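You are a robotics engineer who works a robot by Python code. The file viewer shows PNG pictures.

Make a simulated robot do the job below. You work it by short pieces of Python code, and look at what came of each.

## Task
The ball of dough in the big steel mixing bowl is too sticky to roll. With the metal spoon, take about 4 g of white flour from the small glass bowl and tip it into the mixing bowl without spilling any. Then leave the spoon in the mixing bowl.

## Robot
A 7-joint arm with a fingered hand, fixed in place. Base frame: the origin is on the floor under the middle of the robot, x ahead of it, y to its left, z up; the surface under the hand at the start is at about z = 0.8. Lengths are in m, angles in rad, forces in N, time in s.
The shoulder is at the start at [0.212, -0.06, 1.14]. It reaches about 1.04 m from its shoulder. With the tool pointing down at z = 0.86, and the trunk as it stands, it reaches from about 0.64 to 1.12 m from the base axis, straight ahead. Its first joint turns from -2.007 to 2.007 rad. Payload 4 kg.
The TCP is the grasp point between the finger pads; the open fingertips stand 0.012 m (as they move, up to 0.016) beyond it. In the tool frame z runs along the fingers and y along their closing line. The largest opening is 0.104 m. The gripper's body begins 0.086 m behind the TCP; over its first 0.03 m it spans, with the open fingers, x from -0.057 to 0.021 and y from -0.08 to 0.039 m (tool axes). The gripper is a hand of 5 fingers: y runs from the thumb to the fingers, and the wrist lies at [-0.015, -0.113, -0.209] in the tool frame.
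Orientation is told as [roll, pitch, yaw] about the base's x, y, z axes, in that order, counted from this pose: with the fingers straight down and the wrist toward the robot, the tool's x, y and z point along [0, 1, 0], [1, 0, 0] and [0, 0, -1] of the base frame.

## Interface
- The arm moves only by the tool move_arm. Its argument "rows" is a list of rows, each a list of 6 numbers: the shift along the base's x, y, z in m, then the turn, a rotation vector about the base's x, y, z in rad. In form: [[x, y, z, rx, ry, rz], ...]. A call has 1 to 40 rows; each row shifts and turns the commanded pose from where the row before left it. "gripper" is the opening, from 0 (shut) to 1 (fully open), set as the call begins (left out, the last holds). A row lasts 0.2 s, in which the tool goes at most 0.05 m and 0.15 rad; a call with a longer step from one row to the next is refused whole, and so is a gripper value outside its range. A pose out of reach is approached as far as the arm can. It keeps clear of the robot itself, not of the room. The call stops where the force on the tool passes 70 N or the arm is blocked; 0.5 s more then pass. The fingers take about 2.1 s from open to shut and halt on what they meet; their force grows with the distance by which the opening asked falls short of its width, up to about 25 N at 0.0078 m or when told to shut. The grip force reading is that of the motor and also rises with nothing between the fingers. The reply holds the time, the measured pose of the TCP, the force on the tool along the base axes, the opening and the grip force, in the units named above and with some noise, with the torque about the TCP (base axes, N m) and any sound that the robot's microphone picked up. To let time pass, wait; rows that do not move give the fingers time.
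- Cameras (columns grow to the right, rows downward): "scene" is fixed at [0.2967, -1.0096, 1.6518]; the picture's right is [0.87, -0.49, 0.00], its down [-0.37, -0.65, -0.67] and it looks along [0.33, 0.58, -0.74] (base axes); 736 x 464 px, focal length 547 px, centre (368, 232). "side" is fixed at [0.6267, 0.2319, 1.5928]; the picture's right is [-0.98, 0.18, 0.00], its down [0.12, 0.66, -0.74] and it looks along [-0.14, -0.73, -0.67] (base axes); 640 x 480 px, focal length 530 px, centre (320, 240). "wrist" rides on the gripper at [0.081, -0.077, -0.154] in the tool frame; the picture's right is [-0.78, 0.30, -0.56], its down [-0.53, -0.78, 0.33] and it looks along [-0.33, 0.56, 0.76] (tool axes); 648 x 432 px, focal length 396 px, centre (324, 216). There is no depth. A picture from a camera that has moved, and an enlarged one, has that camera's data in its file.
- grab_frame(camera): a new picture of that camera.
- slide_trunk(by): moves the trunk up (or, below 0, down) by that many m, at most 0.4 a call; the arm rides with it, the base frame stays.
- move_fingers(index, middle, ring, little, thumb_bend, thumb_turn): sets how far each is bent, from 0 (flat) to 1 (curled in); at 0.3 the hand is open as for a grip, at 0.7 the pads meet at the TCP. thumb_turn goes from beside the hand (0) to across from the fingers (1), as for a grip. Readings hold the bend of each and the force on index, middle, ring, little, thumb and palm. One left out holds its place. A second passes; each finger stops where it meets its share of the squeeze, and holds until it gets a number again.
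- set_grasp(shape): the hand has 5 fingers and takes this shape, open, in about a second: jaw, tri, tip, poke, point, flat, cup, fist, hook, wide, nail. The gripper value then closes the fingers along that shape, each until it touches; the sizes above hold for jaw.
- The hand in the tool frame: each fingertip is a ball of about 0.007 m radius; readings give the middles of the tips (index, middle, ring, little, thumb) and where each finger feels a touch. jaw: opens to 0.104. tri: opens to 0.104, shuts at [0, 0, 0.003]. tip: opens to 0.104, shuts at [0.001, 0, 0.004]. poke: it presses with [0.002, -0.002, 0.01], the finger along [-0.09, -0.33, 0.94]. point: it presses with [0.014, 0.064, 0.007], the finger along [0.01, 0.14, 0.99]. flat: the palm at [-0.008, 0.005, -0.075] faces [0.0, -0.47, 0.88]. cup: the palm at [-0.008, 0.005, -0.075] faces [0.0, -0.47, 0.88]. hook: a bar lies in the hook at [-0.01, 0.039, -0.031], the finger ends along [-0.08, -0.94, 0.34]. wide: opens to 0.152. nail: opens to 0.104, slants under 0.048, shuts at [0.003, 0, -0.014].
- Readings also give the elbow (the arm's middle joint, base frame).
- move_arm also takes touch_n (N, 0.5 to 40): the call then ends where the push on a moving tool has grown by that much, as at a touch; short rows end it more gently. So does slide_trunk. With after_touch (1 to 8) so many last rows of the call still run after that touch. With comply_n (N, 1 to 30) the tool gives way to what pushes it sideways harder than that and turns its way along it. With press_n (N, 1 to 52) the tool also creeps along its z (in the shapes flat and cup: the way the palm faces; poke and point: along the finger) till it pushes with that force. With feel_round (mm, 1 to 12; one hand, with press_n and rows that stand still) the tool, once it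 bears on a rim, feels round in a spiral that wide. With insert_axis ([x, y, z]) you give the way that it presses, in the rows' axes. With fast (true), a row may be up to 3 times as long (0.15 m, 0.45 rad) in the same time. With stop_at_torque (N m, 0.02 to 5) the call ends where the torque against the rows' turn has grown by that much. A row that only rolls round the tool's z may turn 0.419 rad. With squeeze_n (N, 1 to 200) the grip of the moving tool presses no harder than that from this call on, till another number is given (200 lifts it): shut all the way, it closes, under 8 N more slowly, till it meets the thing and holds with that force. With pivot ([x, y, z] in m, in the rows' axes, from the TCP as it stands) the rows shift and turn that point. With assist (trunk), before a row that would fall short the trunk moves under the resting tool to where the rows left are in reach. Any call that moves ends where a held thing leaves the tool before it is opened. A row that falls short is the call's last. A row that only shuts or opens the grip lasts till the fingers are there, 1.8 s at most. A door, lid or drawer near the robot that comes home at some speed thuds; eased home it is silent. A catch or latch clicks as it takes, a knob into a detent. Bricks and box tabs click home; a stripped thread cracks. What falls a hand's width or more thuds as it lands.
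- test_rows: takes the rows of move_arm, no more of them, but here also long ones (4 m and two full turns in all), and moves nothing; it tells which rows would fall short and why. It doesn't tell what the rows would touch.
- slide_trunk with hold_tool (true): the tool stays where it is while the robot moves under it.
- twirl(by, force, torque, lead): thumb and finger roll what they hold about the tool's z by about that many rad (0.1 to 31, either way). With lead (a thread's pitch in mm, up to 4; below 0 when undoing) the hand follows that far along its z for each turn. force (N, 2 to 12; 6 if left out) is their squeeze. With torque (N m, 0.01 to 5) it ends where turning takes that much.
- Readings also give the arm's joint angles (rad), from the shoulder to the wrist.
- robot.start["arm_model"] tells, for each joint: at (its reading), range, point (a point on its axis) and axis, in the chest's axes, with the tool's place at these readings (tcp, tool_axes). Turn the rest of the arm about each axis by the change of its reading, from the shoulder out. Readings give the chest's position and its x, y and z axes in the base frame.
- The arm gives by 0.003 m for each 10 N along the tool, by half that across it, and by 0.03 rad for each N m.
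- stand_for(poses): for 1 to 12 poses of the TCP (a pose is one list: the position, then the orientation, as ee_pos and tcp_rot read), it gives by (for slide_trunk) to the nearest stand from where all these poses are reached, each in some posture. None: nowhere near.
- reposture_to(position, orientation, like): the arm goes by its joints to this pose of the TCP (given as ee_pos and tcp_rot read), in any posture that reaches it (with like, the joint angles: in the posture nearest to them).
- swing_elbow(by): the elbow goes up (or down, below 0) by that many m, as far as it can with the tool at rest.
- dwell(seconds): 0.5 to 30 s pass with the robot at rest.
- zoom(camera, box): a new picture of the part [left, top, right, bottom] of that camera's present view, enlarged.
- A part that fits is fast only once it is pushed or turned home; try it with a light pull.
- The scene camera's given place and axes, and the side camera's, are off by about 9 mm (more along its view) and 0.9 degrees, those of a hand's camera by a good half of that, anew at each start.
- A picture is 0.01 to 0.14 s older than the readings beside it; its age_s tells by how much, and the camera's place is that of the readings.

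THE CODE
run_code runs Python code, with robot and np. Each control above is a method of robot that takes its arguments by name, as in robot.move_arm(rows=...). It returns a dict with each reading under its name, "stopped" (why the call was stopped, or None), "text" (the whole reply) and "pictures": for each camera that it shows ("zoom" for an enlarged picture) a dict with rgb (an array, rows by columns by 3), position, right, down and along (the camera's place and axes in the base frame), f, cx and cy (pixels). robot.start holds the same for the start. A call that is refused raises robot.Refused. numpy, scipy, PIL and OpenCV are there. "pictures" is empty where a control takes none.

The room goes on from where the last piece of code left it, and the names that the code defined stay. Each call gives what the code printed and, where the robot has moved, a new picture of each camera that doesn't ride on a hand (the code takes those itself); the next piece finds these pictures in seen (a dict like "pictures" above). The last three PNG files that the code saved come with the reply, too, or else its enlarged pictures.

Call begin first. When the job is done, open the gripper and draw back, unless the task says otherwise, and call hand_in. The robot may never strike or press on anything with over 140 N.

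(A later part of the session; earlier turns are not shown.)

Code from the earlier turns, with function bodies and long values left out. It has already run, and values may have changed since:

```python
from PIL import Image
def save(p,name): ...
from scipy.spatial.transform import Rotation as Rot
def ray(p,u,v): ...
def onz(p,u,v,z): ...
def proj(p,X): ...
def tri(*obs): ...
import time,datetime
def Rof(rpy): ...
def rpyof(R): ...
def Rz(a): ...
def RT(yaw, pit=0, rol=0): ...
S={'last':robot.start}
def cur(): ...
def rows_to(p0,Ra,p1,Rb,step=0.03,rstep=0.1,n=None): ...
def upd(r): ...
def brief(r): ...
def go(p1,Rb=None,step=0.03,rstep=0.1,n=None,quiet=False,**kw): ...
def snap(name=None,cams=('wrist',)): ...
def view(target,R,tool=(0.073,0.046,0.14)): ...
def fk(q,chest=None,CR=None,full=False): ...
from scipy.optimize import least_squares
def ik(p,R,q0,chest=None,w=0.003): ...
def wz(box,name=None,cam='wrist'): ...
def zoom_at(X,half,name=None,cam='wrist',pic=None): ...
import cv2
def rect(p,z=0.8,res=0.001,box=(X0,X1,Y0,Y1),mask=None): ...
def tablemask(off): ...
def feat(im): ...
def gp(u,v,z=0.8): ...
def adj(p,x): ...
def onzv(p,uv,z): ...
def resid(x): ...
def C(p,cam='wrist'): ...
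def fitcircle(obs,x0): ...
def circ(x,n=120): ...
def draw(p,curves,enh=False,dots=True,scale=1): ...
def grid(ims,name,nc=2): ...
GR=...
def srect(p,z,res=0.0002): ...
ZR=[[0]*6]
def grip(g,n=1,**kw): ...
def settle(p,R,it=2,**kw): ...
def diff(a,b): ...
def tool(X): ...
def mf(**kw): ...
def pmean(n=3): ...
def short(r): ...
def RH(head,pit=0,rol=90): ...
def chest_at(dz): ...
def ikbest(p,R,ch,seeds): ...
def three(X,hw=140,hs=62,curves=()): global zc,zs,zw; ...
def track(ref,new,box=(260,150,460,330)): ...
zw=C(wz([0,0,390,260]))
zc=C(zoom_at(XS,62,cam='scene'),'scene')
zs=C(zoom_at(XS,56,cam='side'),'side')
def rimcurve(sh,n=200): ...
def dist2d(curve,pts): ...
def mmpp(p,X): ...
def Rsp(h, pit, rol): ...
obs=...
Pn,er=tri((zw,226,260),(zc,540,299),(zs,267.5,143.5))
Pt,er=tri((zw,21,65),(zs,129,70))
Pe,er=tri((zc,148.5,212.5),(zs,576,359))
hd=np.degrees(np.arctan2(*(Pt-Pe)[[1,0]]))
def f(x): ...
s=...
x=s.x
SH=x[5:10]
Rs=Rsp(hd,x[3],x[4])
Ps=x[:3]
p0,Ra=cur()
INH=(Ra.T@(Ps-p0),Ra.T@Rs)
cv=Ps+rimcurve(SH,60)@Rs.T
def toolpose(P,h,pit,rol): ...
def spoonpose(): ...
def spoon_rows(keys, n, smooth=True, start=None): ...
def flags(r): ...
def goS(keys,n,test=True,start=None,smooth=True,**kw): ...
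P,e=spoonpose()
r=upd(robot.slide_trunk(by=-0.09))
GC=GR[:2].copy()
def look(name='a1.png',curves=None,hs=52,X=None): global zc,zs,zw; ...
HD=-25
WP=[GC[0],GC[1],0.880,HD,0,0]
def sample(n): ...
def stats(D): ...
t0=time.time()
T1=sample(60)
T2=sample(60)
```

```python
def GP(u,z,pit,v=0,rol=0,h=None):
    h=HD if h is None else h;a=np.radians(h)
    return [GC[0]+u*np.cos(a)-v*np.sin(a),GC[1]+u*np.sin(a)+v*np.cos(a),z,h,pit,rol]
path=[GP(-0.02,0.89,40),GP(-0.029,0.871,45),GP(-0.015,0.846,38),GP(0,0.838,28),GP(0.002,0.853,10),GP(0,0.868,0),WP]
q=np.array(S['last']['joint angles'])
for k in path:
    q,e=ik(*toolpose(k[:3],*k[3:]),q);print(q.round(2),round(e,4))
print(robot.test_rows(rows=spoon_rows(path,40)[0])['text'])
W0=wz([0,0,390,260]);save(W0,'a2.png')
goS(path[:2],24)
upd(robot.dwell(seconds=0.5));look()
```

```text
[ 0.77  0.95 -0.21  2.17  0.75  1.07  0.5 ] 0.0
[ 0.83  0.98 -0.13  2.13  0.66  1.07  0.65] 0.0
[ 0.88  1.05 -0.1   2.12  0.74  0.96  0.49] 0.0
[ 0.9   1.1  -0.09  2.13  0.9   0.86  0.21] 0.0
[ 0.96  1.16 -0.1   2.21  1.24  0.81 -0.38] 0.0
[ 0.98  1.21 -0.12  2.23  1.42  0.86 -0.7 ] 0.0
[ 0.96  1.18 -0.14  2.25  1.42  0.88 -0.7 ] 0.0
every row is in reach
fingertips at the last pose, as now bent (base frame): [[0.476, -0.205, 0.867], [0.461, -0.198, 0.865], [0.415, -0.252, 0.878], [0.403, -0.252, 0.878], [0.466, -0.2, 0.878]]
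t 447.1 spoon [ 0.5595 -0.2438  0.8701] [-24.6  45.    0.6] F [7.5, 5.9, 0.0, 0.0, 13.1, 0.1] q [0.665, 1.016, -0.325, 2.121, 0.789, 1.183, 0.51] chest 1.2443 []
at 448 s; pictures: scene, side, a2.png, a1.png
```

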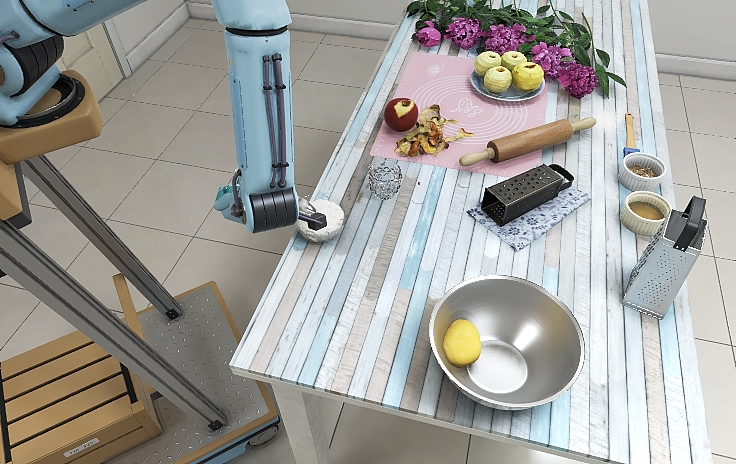

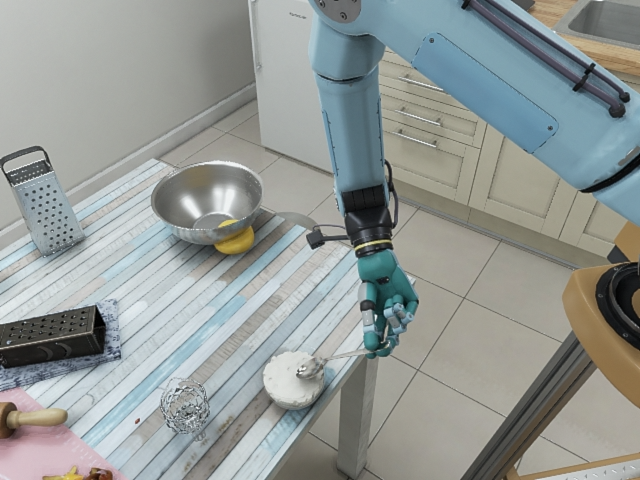

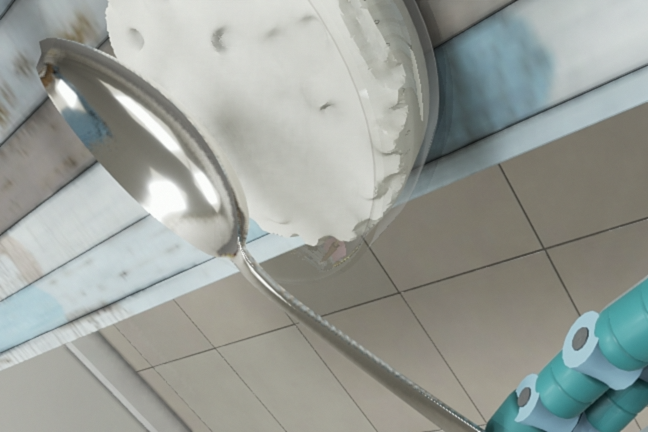

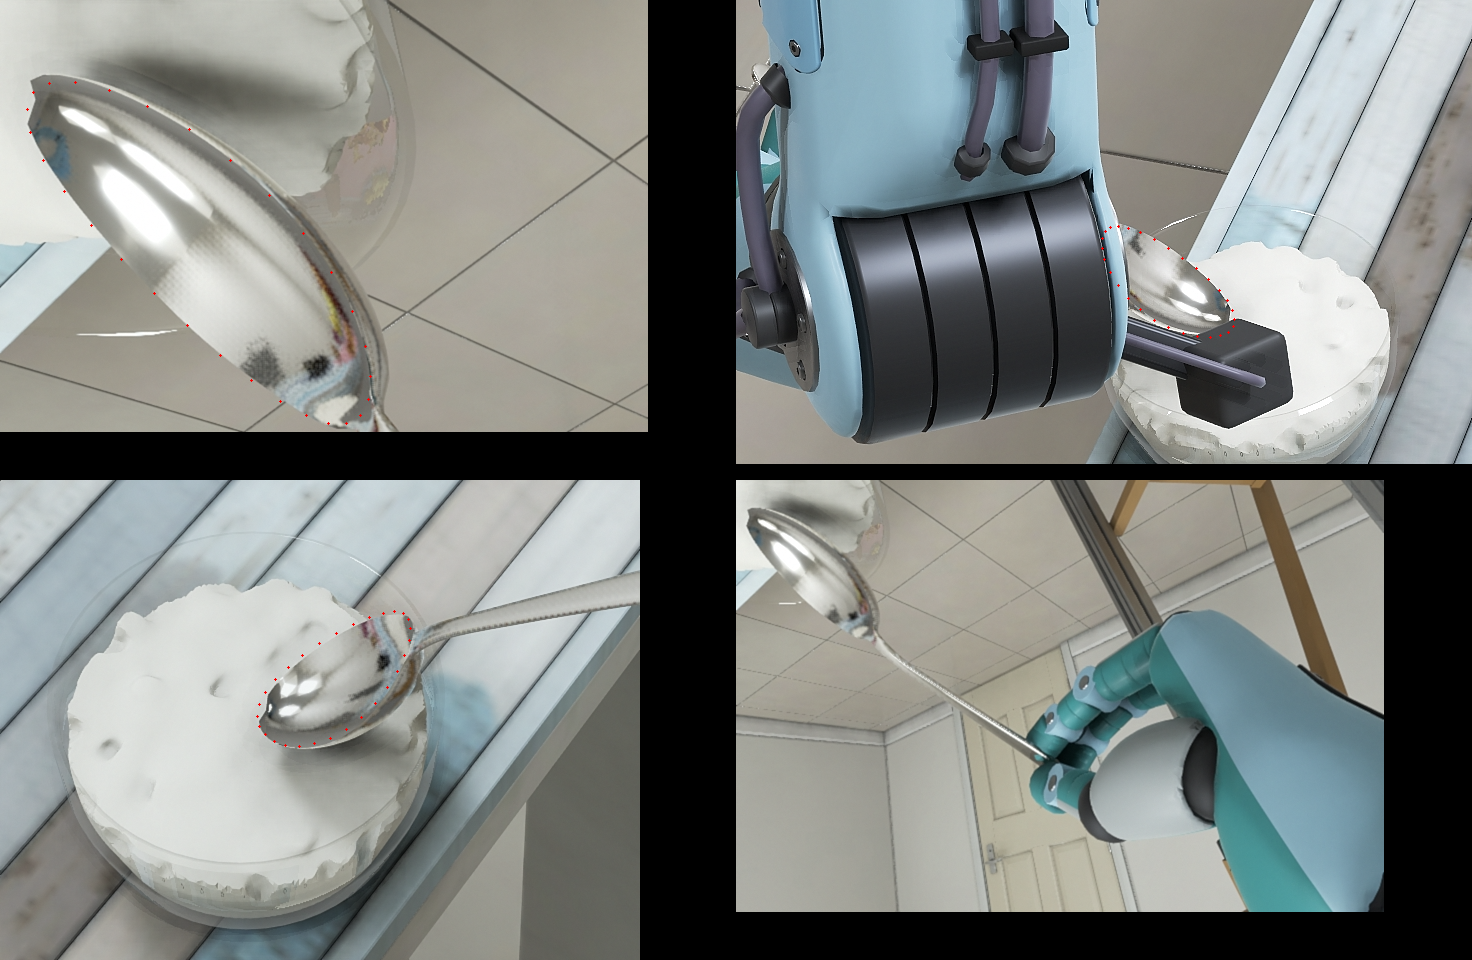

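```python
goS([GP(-0.02,0.89,40),WP],24)
upd(robot.dwell(seconds=1))
def sample(n):
    D=[]
    for i in range(n):
        r=upd(robot.move_arm(rows=ZR))
        tc=r['touch'];ff=r['finger forces']
        if r['stopped'] or tc is None or tc[0] is None or tc[1] is None or tc[4] is None or ff[4]<6: print('CHECK',short(r));break
        D.append(np.r_[r['time'],r['mean force'],r['wrist_torque'],ff[0],ff[1],ff[4],tc[0],tc[1],tc[4],r['ee_pos']])
    return np.array(D)
TT=[];ims=[np.asarray(wz([0,0,390,260])['rgb'])]
for k in range(3):
    D=sample(150);stats(D);TT.append(D);ims.append(np.asarray(wz([0,0,390,260])['rgb']))
    if len(D)<150 or D[-20:,9].mean()<9: break
stats(np.vstack(TT));grid(ims,'a2.png')
p0,Ra=cur();XS=p0+Ra@np.array([0.06,0.01,0.003])
zs=C(zoom_at(XS,62,cam='side'),'side');Image.fromarray(draw(zs,[],scale=2)).save('a3.png')
```

```text
t 452.8 spoon [ 0.5821 -0.255   0.8805] [-24.9   0.3  -0.4] F [7.9, 4.6, 0.0, 0.0, 12.1, 0.0] q [1.096, 1.161, -0.009, 2.26, 1.347, 0.737, -0.656] chest 1.2443 []
n 150 dt 46.0 Fz -0.4746+-0.0225 Twrist 0.0425+-0.0016 Tfing 0.0418+-0.0006 idx 8.1947+-0.0242 mid 5.1220+-0.0165 th 12.8213+-0.0257 x [ 0.009  -0.0084 -0.0008] z [0.0034 0.0031 0.003 ]
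n 150 dt 46.4 Fz -0.4147+-0.0236 Twrist 0.0462+-0.0017 Tfing 0.0380+-0.0007 idx 8.0460+-0.0314 mid 5.3520+-0.0236 th 12.9147+-0.0252 x [ 0.0089 -0.0083 -0.0008] z [0.0035 0.003  0.003 ]
n 150 dt 45.8 Fz -0.4085+-0.0257 Twrist 0.0439+-0.0017 Tfing 0.0337+-0.0007 idx 8.2187+-0.0227 mid 5.4187+-0.0309 th 13.1560+-0.0199 x [ 0.0084 -0.0089 -0.0009] z [0.0037 0.003  0.0031]
n 450 dt 138.8 Fz -0.4326+-0.0139 Twrist 0.0442+-0.0010 Tfing 0.0378+-0.0004 idx 8.1531+-0.0156 mid 5.2976+-0.0153 th 12.9640+-0.0152 x [ 0.0088 -0.0085 -0.0008] z [0.0035 0.0031 0.003 ]
at 593 s; pictures: scene, side, a2.png, a3.png
```

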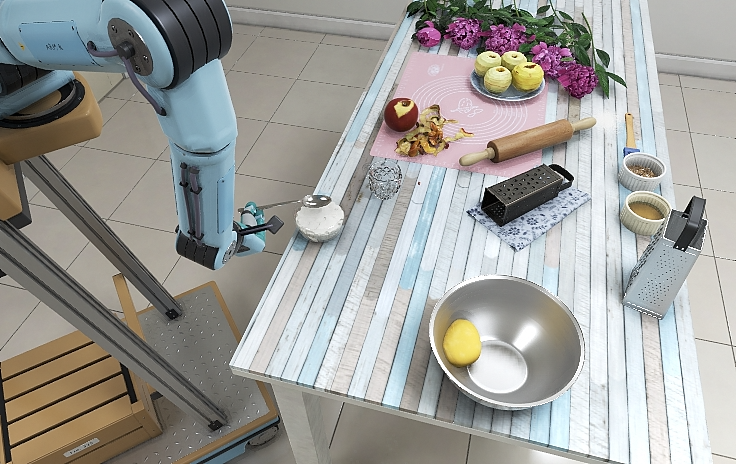

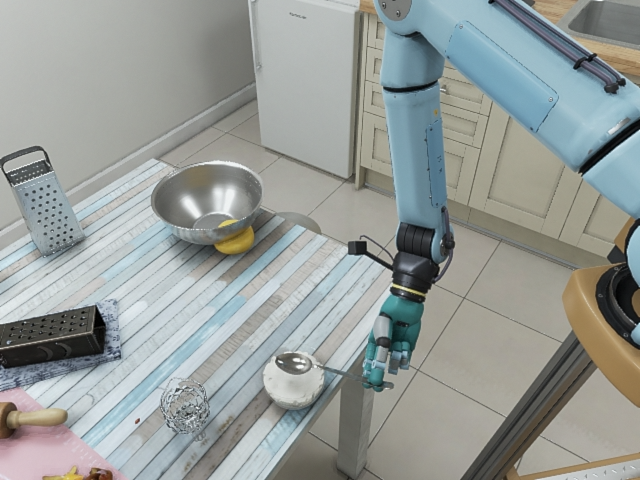

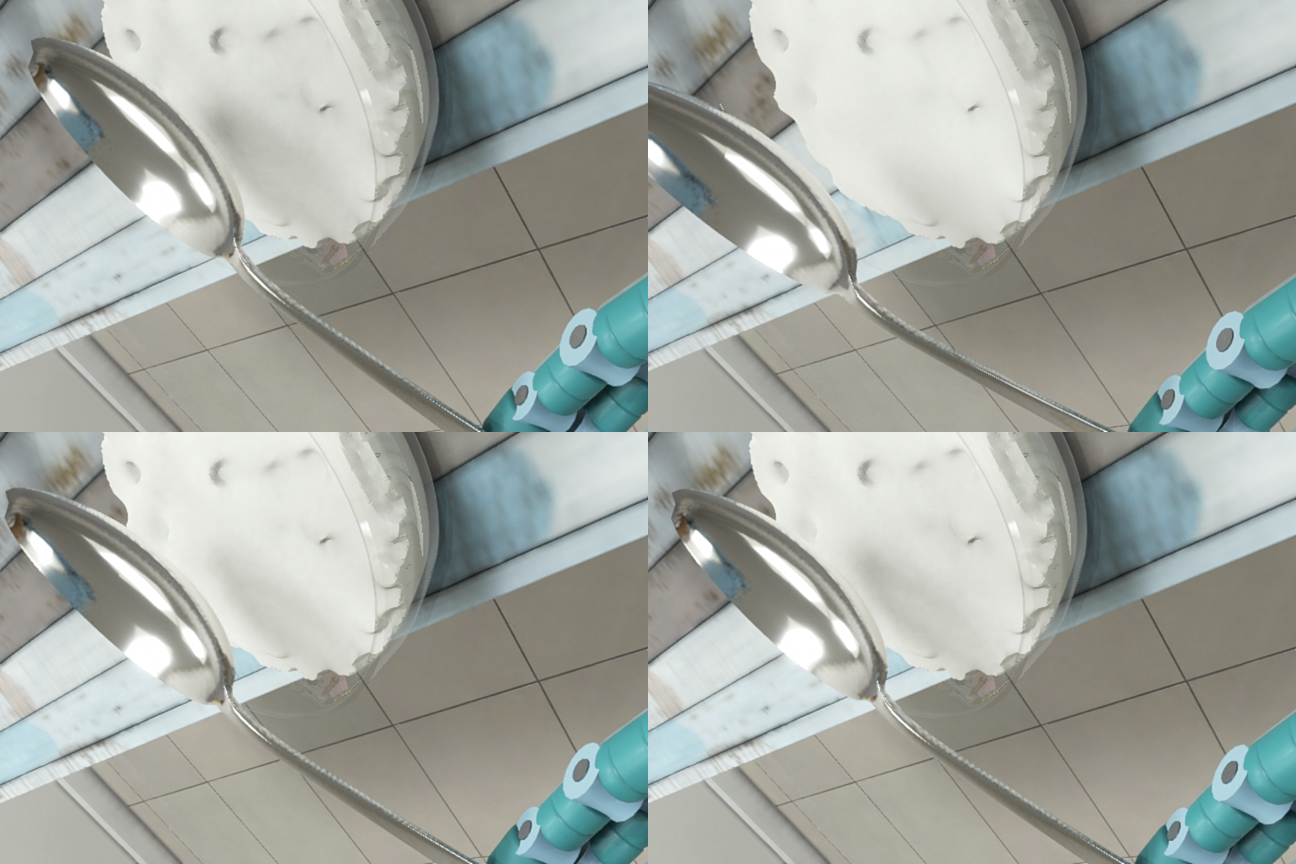

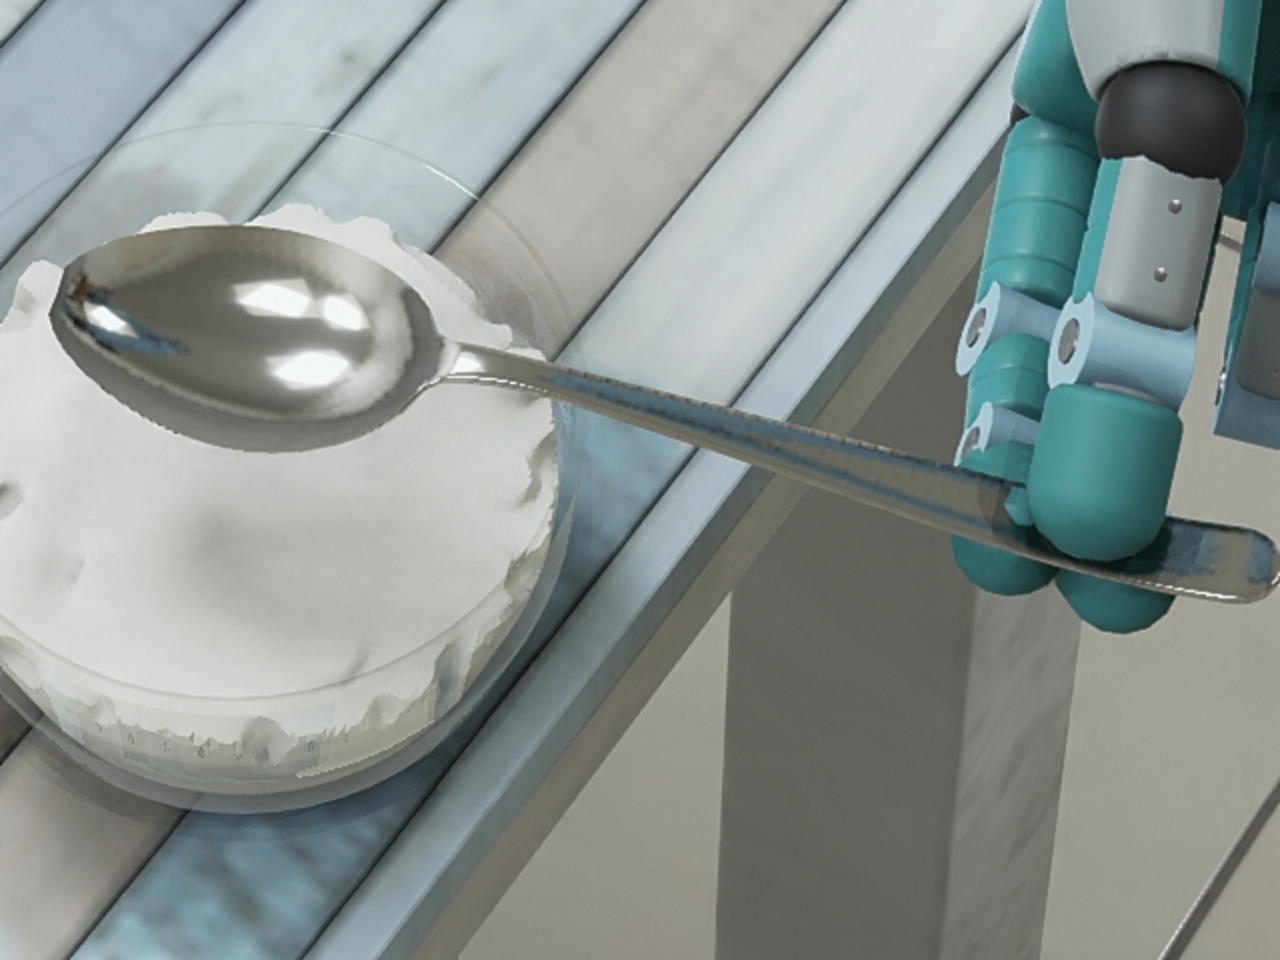

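```python
TARE=np.vstack(TT)
def gray(p): return cv2.cvtColor(np.asarray(p['rgb']).astype(np.uint8),cv2.COLOR_RGB2GRAY).astype(np.float32)
def wf(): return robot.grab_frame(camera='wrist')['pictures']['wrist']
ref=gray(wf());box=(75,95,150,165)
def trk(g,ref=ref,box=box):
    res=cv2.matchTemplate(g[:260,:300],ref[box[1]:box[3],box[0]:box[2]],cv2.TM_CCOEFF_NORMED);j,i=np.unravel_index(res.argmax(),res.shape)
    di=0.5*(res[j,i-1]-res[j,i+1])/(res[j,i-1]-2*res[j,i]+res[j,i+1]);dj=0.5*(res[j-1,i]-res[j+1,i])/(res[j-1,i]-2*res[j,i]+res[j+1,i])
    return i+di-box[0],j+dj-box[1]
L=[]
for i in range(50):
    r=upd(robot.move_arm(rows=ZR));L.append(np.r_[r['time'],trk(gray(wf())),r['finger forces'][0],r['finger forces'][1],r['finger forces'][4],r['grasp_force']])
L=np.array(L);print(L.round(1))
im=np.full((600,1400,3),255,np.uint8)
for c,col in ((7,(255,0,0)),(8,(0,150,0)),(9,(0,0,255))):
    pts_=np.c_[np.arange(len(TARE))*3,600-TARE[:,c]*40].astype(np.int32);cv2.polylines(im,[pts_],False,col,1)
Image.fromarray(im).save('a1.png')
```

```text
[[593.2   0.   -0.    9.1   5.   13.6  14.7]
 [593.5   0.   -0.    9.1   4.9  13.5  15.3]
 [593.8  -0.   -0.    9.1   4.9  13.6  14.8]
 [594.1  -0.   -0.    9.1   4.8  13.6  15.2]
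 [594.4   0.   -0.    9.1   4.9  13.5  15.2]
 [594.7   0.   -0.    8.8   5.   13.3  14.7]
 [595.   -0.1  -0.1   8.3   5.4  13.1  15.2]
 [595.3  -0.   -0.2   8.5   5.4  13.   14.9]
 [595.6  -0.1  -0.1   8.4   5.4  13.1  15. ]
 [595.9  -0.1  -0.1   8.5   5.5  13.1  15.1]
 [596.2  -0.1  -0.1   8.5   5.5  13.1  15. ]
 [596.5  -0.1  -0.1   8.5   5.5  13.1  14.4]
 [596.8  -0.1  -0.1   8.4   5.4  13.   14.5]
 [597.1  -0.1  -0.1   8.4   5.4  13.   14.8]
 [597.4  -0.1  -0.1   8.5   5.4  13.1  15.2]
 [597.7  -0.1  -0.1   8.4   5.5  13.1  14.8]
 [598.   -0.1  -0.1   8.4   5.3  13.1  14.6]
 [598.3  -0.1  -0.1   8.3   5.3  13.   15.1]
 [598.6  -0.1  -0.1   8.4   5.4  13.1  14.8]
 [598.9  -0.1  -0.1   8.4   5.3  13.1  15.2]
 [599.2  -0.1  -0.1   8.5   5.4  13.1  15.2]
 [599.5  -0.1  -0.1   8.5   5.4  13.1  14.9]
 [599.8  -0.1  -0.1   8.3   5.5  13.1  15.1]
 [600.3  -0.1  -0.1   8.3   5.9  13.6  14.8]
 [600.6  -7.    5.4   8.6   5.8  14.   15.2]
 [600.9  -6.8   5.8   8.6   5.7  14.1  14.8]
 [601.2  -6.8   5.8   8.6   5.7  14.   14.9]
 [601.5  -6.8   5.7   8.6   5.6  13.9  15.1]
 [601.8  -6.8   5.7   8.6   5.7  14.   14.8]
 [602.1  -6.8   5.7   8.6   5.7  13.9  14.9]
 [602.4  -6.8   5.8   8.6   5.7  13.9  14.9]
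 [602.7  -6.8   5.8   8.7   5.7  14.   15.6]
 [603.1  -6.8   5.8   8.7   5.6  13.7  14.9]
 [603.4   2.9  -4.1   8.2   5.4  13.2  14.9]
 [603.7   3.2  -5.2   8.2   5.4  13.1  14.5]
 [604.    3.1  -5.2   8.3   5.4  13.2  15.3]
 [604.3   3.1  -5.1   8.1   5.4  13.   15.3]
 [604.8   3.1  -5.1   8.2   5.5  13.   15.1]
 [605.1   2.2  -6.1   8.    5.6  13.   15.1]
 [605.4   2.4  -6.4   7.9   5.7  13.1  15. ]
 [605.7   2.4  -6.3   7.9   5.6  13.   14.4]
 [606.    2.3  -6.3   8.    5.6  13.   14.7]
 [606.3   2.3  -6.3   7.8   5.7  13.   14.5]
 [606.6   2.4  -6.3   8.    5.7  12.9  15.3]
 [607.1   2.4  -6.3   7.9   5.9  13.   15.5]
 [607.4   0.9  -4.2   7.8   6.   13.2  14.5]
 [607.7   0.8  -4.1   7.9   6.1  13.1  14.3]
 [608.    0.8  -4.1   7.8   6.1  13.2  15.2]
 [608.3   0.8  -4.1   7.8   6.   13.2  15.6]
 [608.6   0.8  -4.1   7.8   6.1  13.1  14.5]]
at 609 s; pictures: scene, side, a1.png
```

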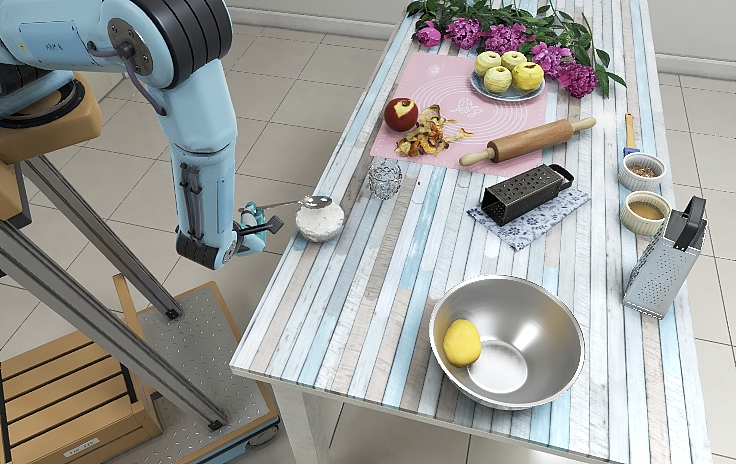

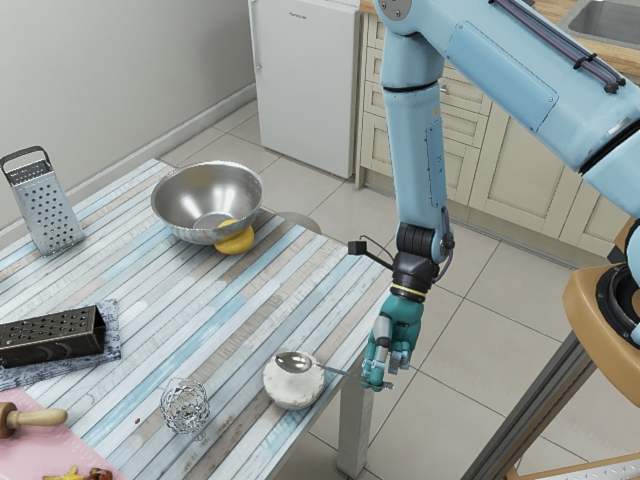

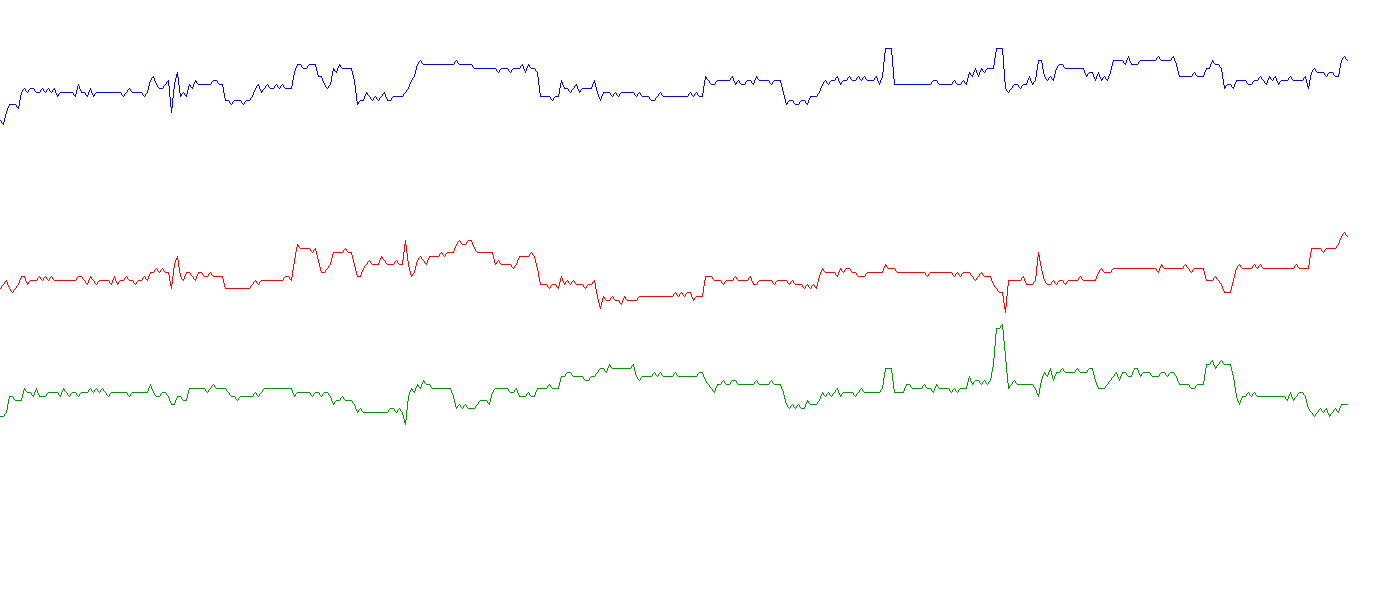

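```python
def watch(n,pr=True):
    L=[]
    for i in range(n):
        r=upd(robot.move_arm(rows=ZR));L.append(np.r_[r['time'],trk(gray(wf())),r['finger forces'][0],r['finger forces'][1],r['finger forces'][4],r['grasp_force'],r['wrist_torque'],r['mean force']])
        if r['finger forces'][4]<5: print('LOW');break
    L=np.array(L);j=np.linalg.norm(np.diff(L[:,1:3],axis=0),axis=1)
    if pr:
        print(L[0,:7].round(1))
        for i in np.where(j>0.8)[0]: print(L[i+1,:7].round(1),'jump',j[i].round(1))
        print(L[-1,:7].round(1),'mean grasp',L[:,6].mean().round(2))
    return L
for sq in (13,10):
    r=upd(robot.move_arm(rows=ZR*3,squeeze_n=sq));print(short(r))
LA=watch(100)
```

```text
{'stopped': None, 'time': 609.3, 'ee_pos': [0.464, -0.2035, 0.8735], 'grip_width': 0.0, 'grasp_force': 12.8, 'finger forces': [7.3, 5.3, 0.1, 0.1, 12.1, 0.0], 'touch': [[0.0095, 0.0023, 0.0039], [-0.0069, 0.0001, 0.0039], None, None, [0.0, -0.0009, 0.0026]]}
{'stopped': None, 'time': 610.1, 'ee_pos': [0.464, -0.2035, 0.8735], 'grip_width': 0.0, 'grasp_force': 10.1, 'finger forces': [6.3, 3.0, 0.0, 0.0, 8.9, 0.0], 'touch': [[0.0102, 0.0021, 0.0032], [-0.0078, 0.0001, 0.0028], None, None, [0.0006, -0.0013, 0.0032]]}
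[610.4  -1.4  -3.7   6.1   2.9   8.7  10.5]
[613.7   1.5  -5.4   5.8   2.6   8.1  10.4] jump 3.1
[615.7 -10.9   6.3   6.    3.    8.3   9.7] jump 16.5
[616.    1.9  -4.9   5.8   3.    8.3  10.4] jump 17.0
[627.3   0.6  -5.7   5.8   2.9   8.2   9.8] jump 1.5
[628.2   0.   -6.6   5.8   3.    8.3   9.8] jump 1.0
[629.1   0.6  -5.7   5.8   2.9   8.4  10.3] jump 1.0
[630.    0.   -6.6   5.8   2.9   8.3  10.2] jump 1.0
[630.3   0.6  -5.7   5.8   2.9   8.3   9.4] jump 1.0
[631.    2.2  -6.2   5.9   2.4   7.7   9.7] jump 1.6
[633.1   2.2  -4.3   6.    2.5   7.9  10.3] jump 1.5
[638.2  -1.2  -1.6   6.1   2.4   8.    9.5] jump 4.3
[641.4   0.3  -5.2   6.    2.8   8.5  10.2] jump 2.5
[641.4   0.3  -5.2   6.    2.8   8.5  10.2] mean grasp 10.01
at 641 s; pictures: scene, side
```

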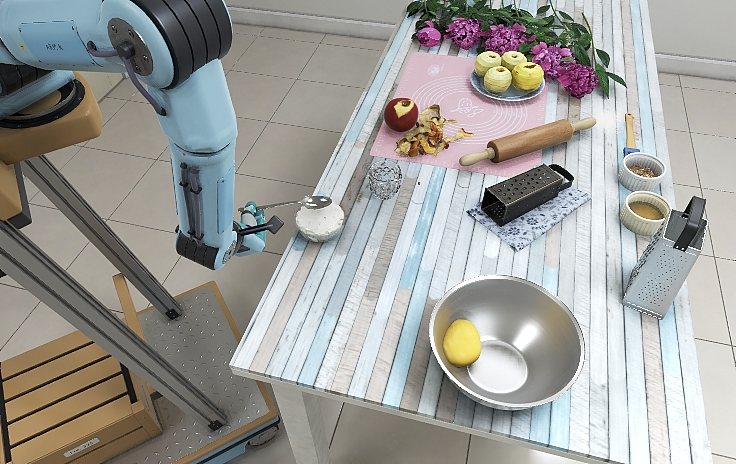

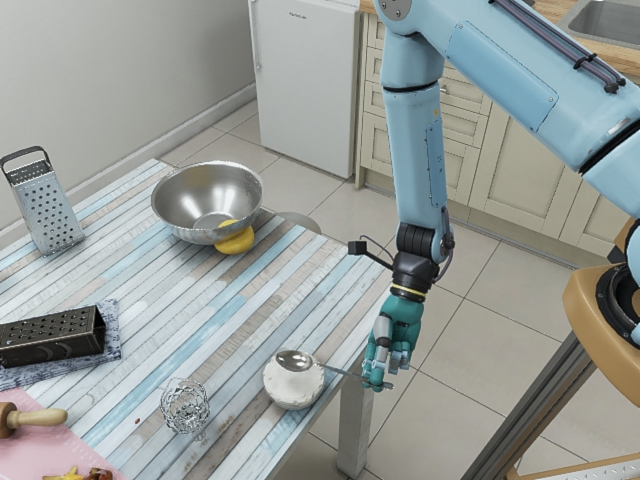

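```python
r=upd(robot.move_arm(rows=ZR*3,squeeze_n=14))
goS([GP(-0.02,0.89,40),GP(-0.029,0.871,45)],22)
goS([GP(-0.015,0.848,39)],20,touch_n=None) if False else goS([GP(-0.015,0.848,39)],20)
look('a1.png')
goS([GP(0,0.839,29)],20)
look('a2.png');print(short(S['last']))
```

```text
t 646.8 spoon [ 0.5578 -0.2423  0.8712] [-24.9  45.    0.4] F [7.4, 5.4, 0.0, 0.1, 12.3, 0.0] q [0.682, 1.011, -0.304, 2.128, 0.784, 1.164, 0.518] chest 1.2443 []
t 650.8 spoon [ 0.5687 -0.2494  0.8472] [-25.2  39.3  -0.1] F [6.9, 6.2, 0.0, 0.0, 12.6, 0.0] q [0.714, 1.07, -0.271, 2.112, 0.859, 1.08, 0.394] chest 1.2446 []
t 658.7 spoon [ 0.5845 -0.2544  0.8372] [-24.9  29.   -0.4] F [7.5, 5.6, 0.0, 0.1, 13.0, 0.1] q [0.796, 1.103, -0.195, 2.129, 0.969, 0.944, 0.173] chest 1.2446 []
{'stopped': None, 'time': 658.7, 'ee_pos': [0.4778, -0.2079, 0.8928], 'grip_width': 0.0, 'grasp_force': 14.4, 'finger forces': [7.5, 5.6, 0.0, 0.1, 13.0, 0.1], 'touch': [[0.0092, 0.0003, 0.0041], [-0.0091, 0.0001, 0.0043], None, None, [0.0002, -0.0015, 0.0034]]}
at 661 s; pictures: scene, side, a1.png, a2.png
```

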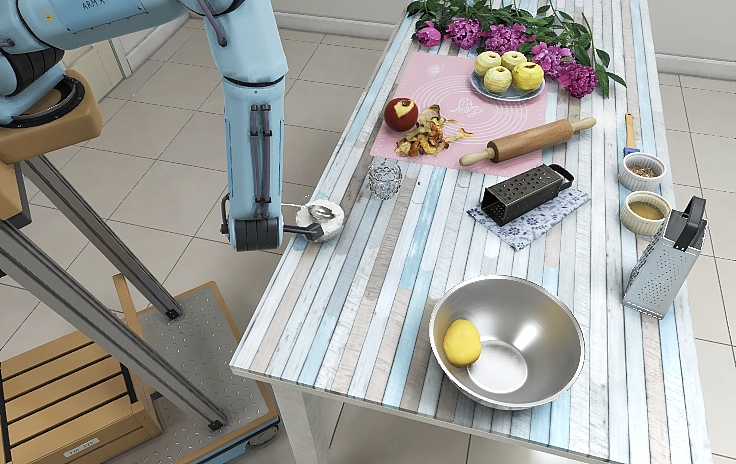

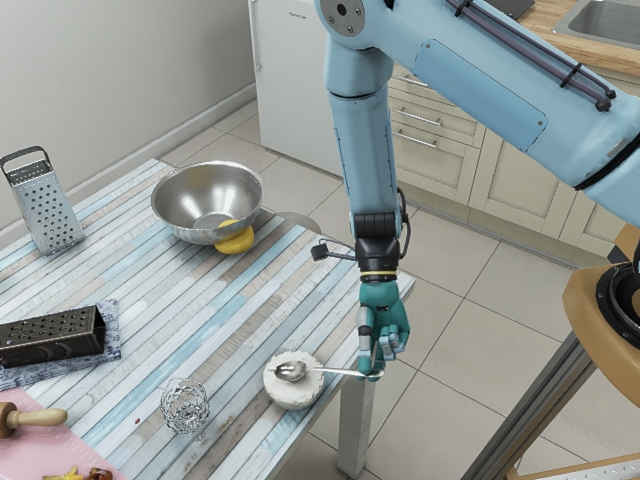

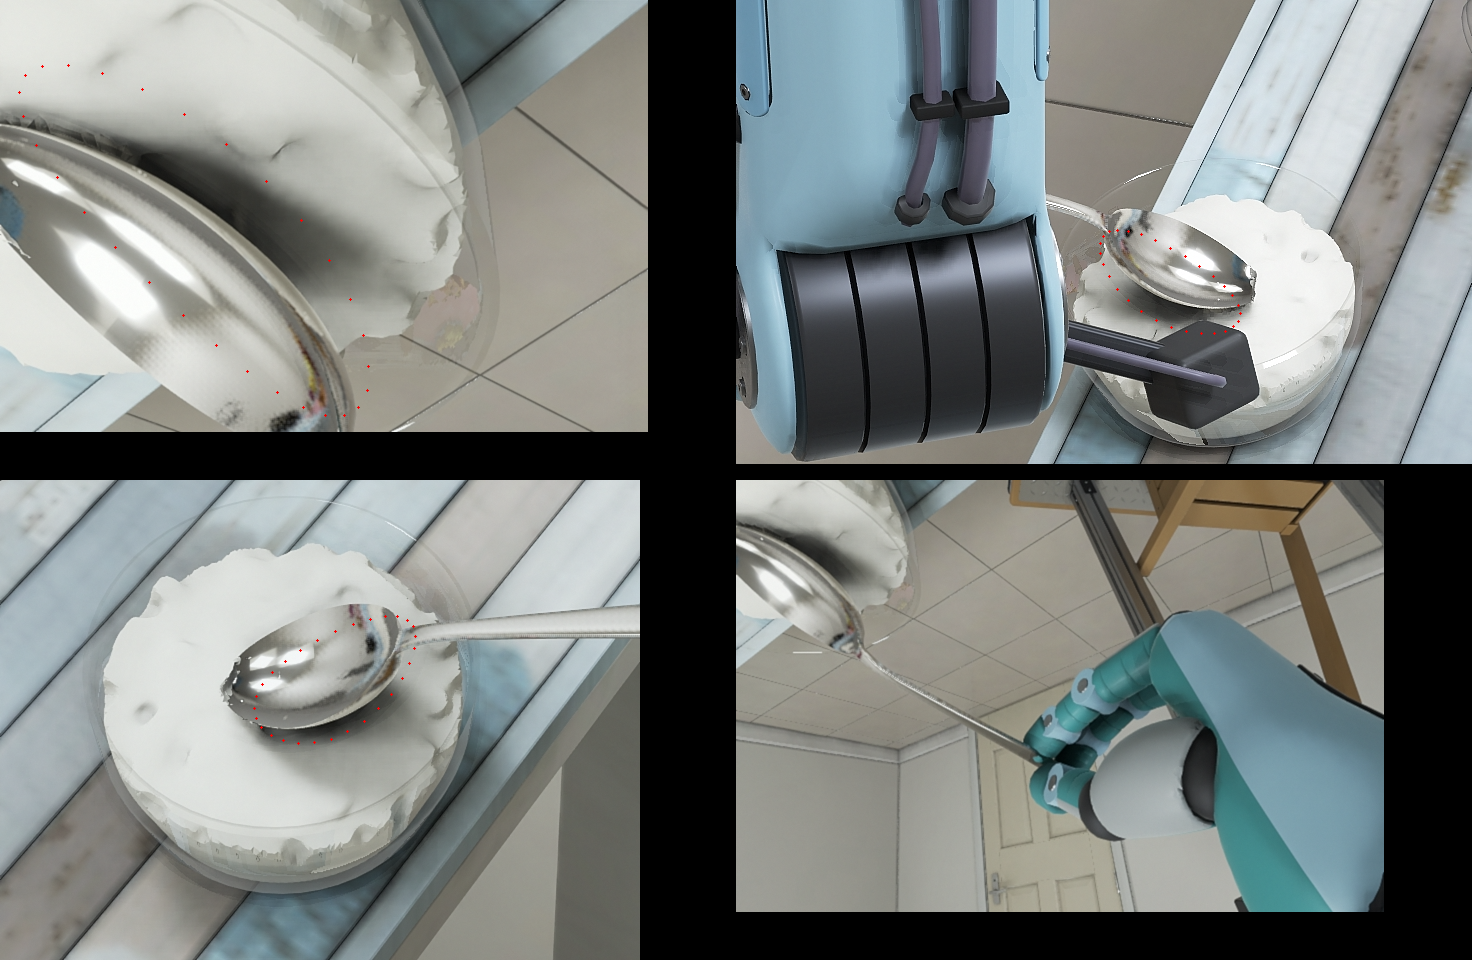

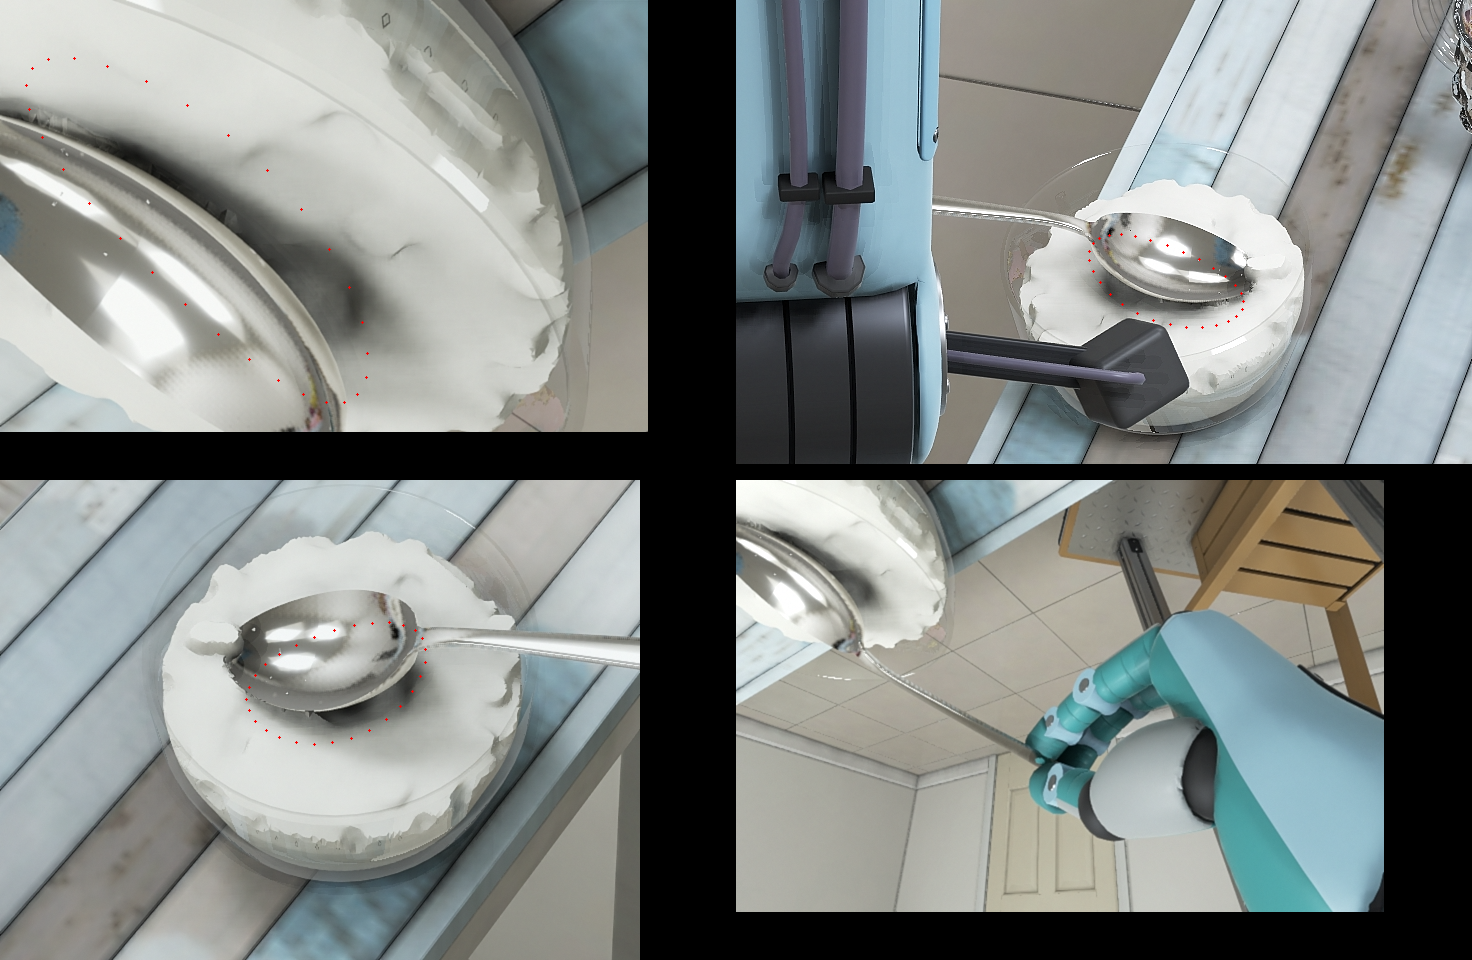

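```python
goS([GP(-0.008,0.858,33),GP(-0.015,0.885,45)],16)
pathA=[GP(-0.022,0.89,60),GP(-0.031,0.877,70)]
pathB=[GP(-0.021,0.848,61)]
pathC=[GP(-0.007,0.838,42),GP(-0.002,0.846,20),GP(0,0.87,0)]
print(robot.test_rows(rows=spoon_rows(pathA+pathB+pathC,40)[0])['text'])
goS(pathA,18);look('a1.png')
goS(pathB,24);look('a2.png');print(brief(S['last']))
```

```text
t 668.2 spoon [ 0.5686 -0.2504  0.8863] [-25.2  44.8   0.4] F [7.5, 6.3, 0.0, 0.0, 13.4, 0.1] q [0.672, 0.979, -0.311, 2.107, 0.768, 1.204, 0.557] chest 1.2445 []
every row is in reach
fingertips at the last pose, as now bent (base frame): [[0.475, -0.204, 0.858], [0.461, -0.198, 0.855], [0.414, -0.251, 0.869], [0.402, -0.251, 0.868], [0.466, -0.2, 0.869]]
t 672.0 spoon [ 0.5565 -0.2414  0.8773] [-24.8  69.9   0.1] F [6.8, 5.6, 0.0, 0.0, 12.2, 0.0] q [0.571, 1.061, -0.363, 1.894, 0.634, 1.566, 0.991] chest 1.2445 []
t 677.0 spoon [ 0.5625 -0.2462  0.8481] [-25.4  61.2  -0.5] F [6.1, 6.3, 0.0, 0.0, 12.2, 0.0] q [0.607, 1.093, -0.333, 1.93, 0.684, 1.408, 0.845] chest 1.2445 []
{'stopped': None, 'time': 677.0, 'ee_pos': [0.4992, -0.2193, 0.9572], 'tcp_rot': [-1.493, 0.708, 2.848], 'contact_force': [-0.7, 0.3, 0.1], 'wrist_torque': [0.02, -0.03, -0.01], 'grip_width': 0.0, 'grasp_force': 13.8, 'finger forces': [6.1, 6.3, 0.0, 0.0, 12.2, 0.0], 'joint angles': [0.607, 1.093, -0.333, 1.93, 0.684, 1.408, 0.845]}
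at 680 s; pictures: scene, side, a1.png, a2.png
```

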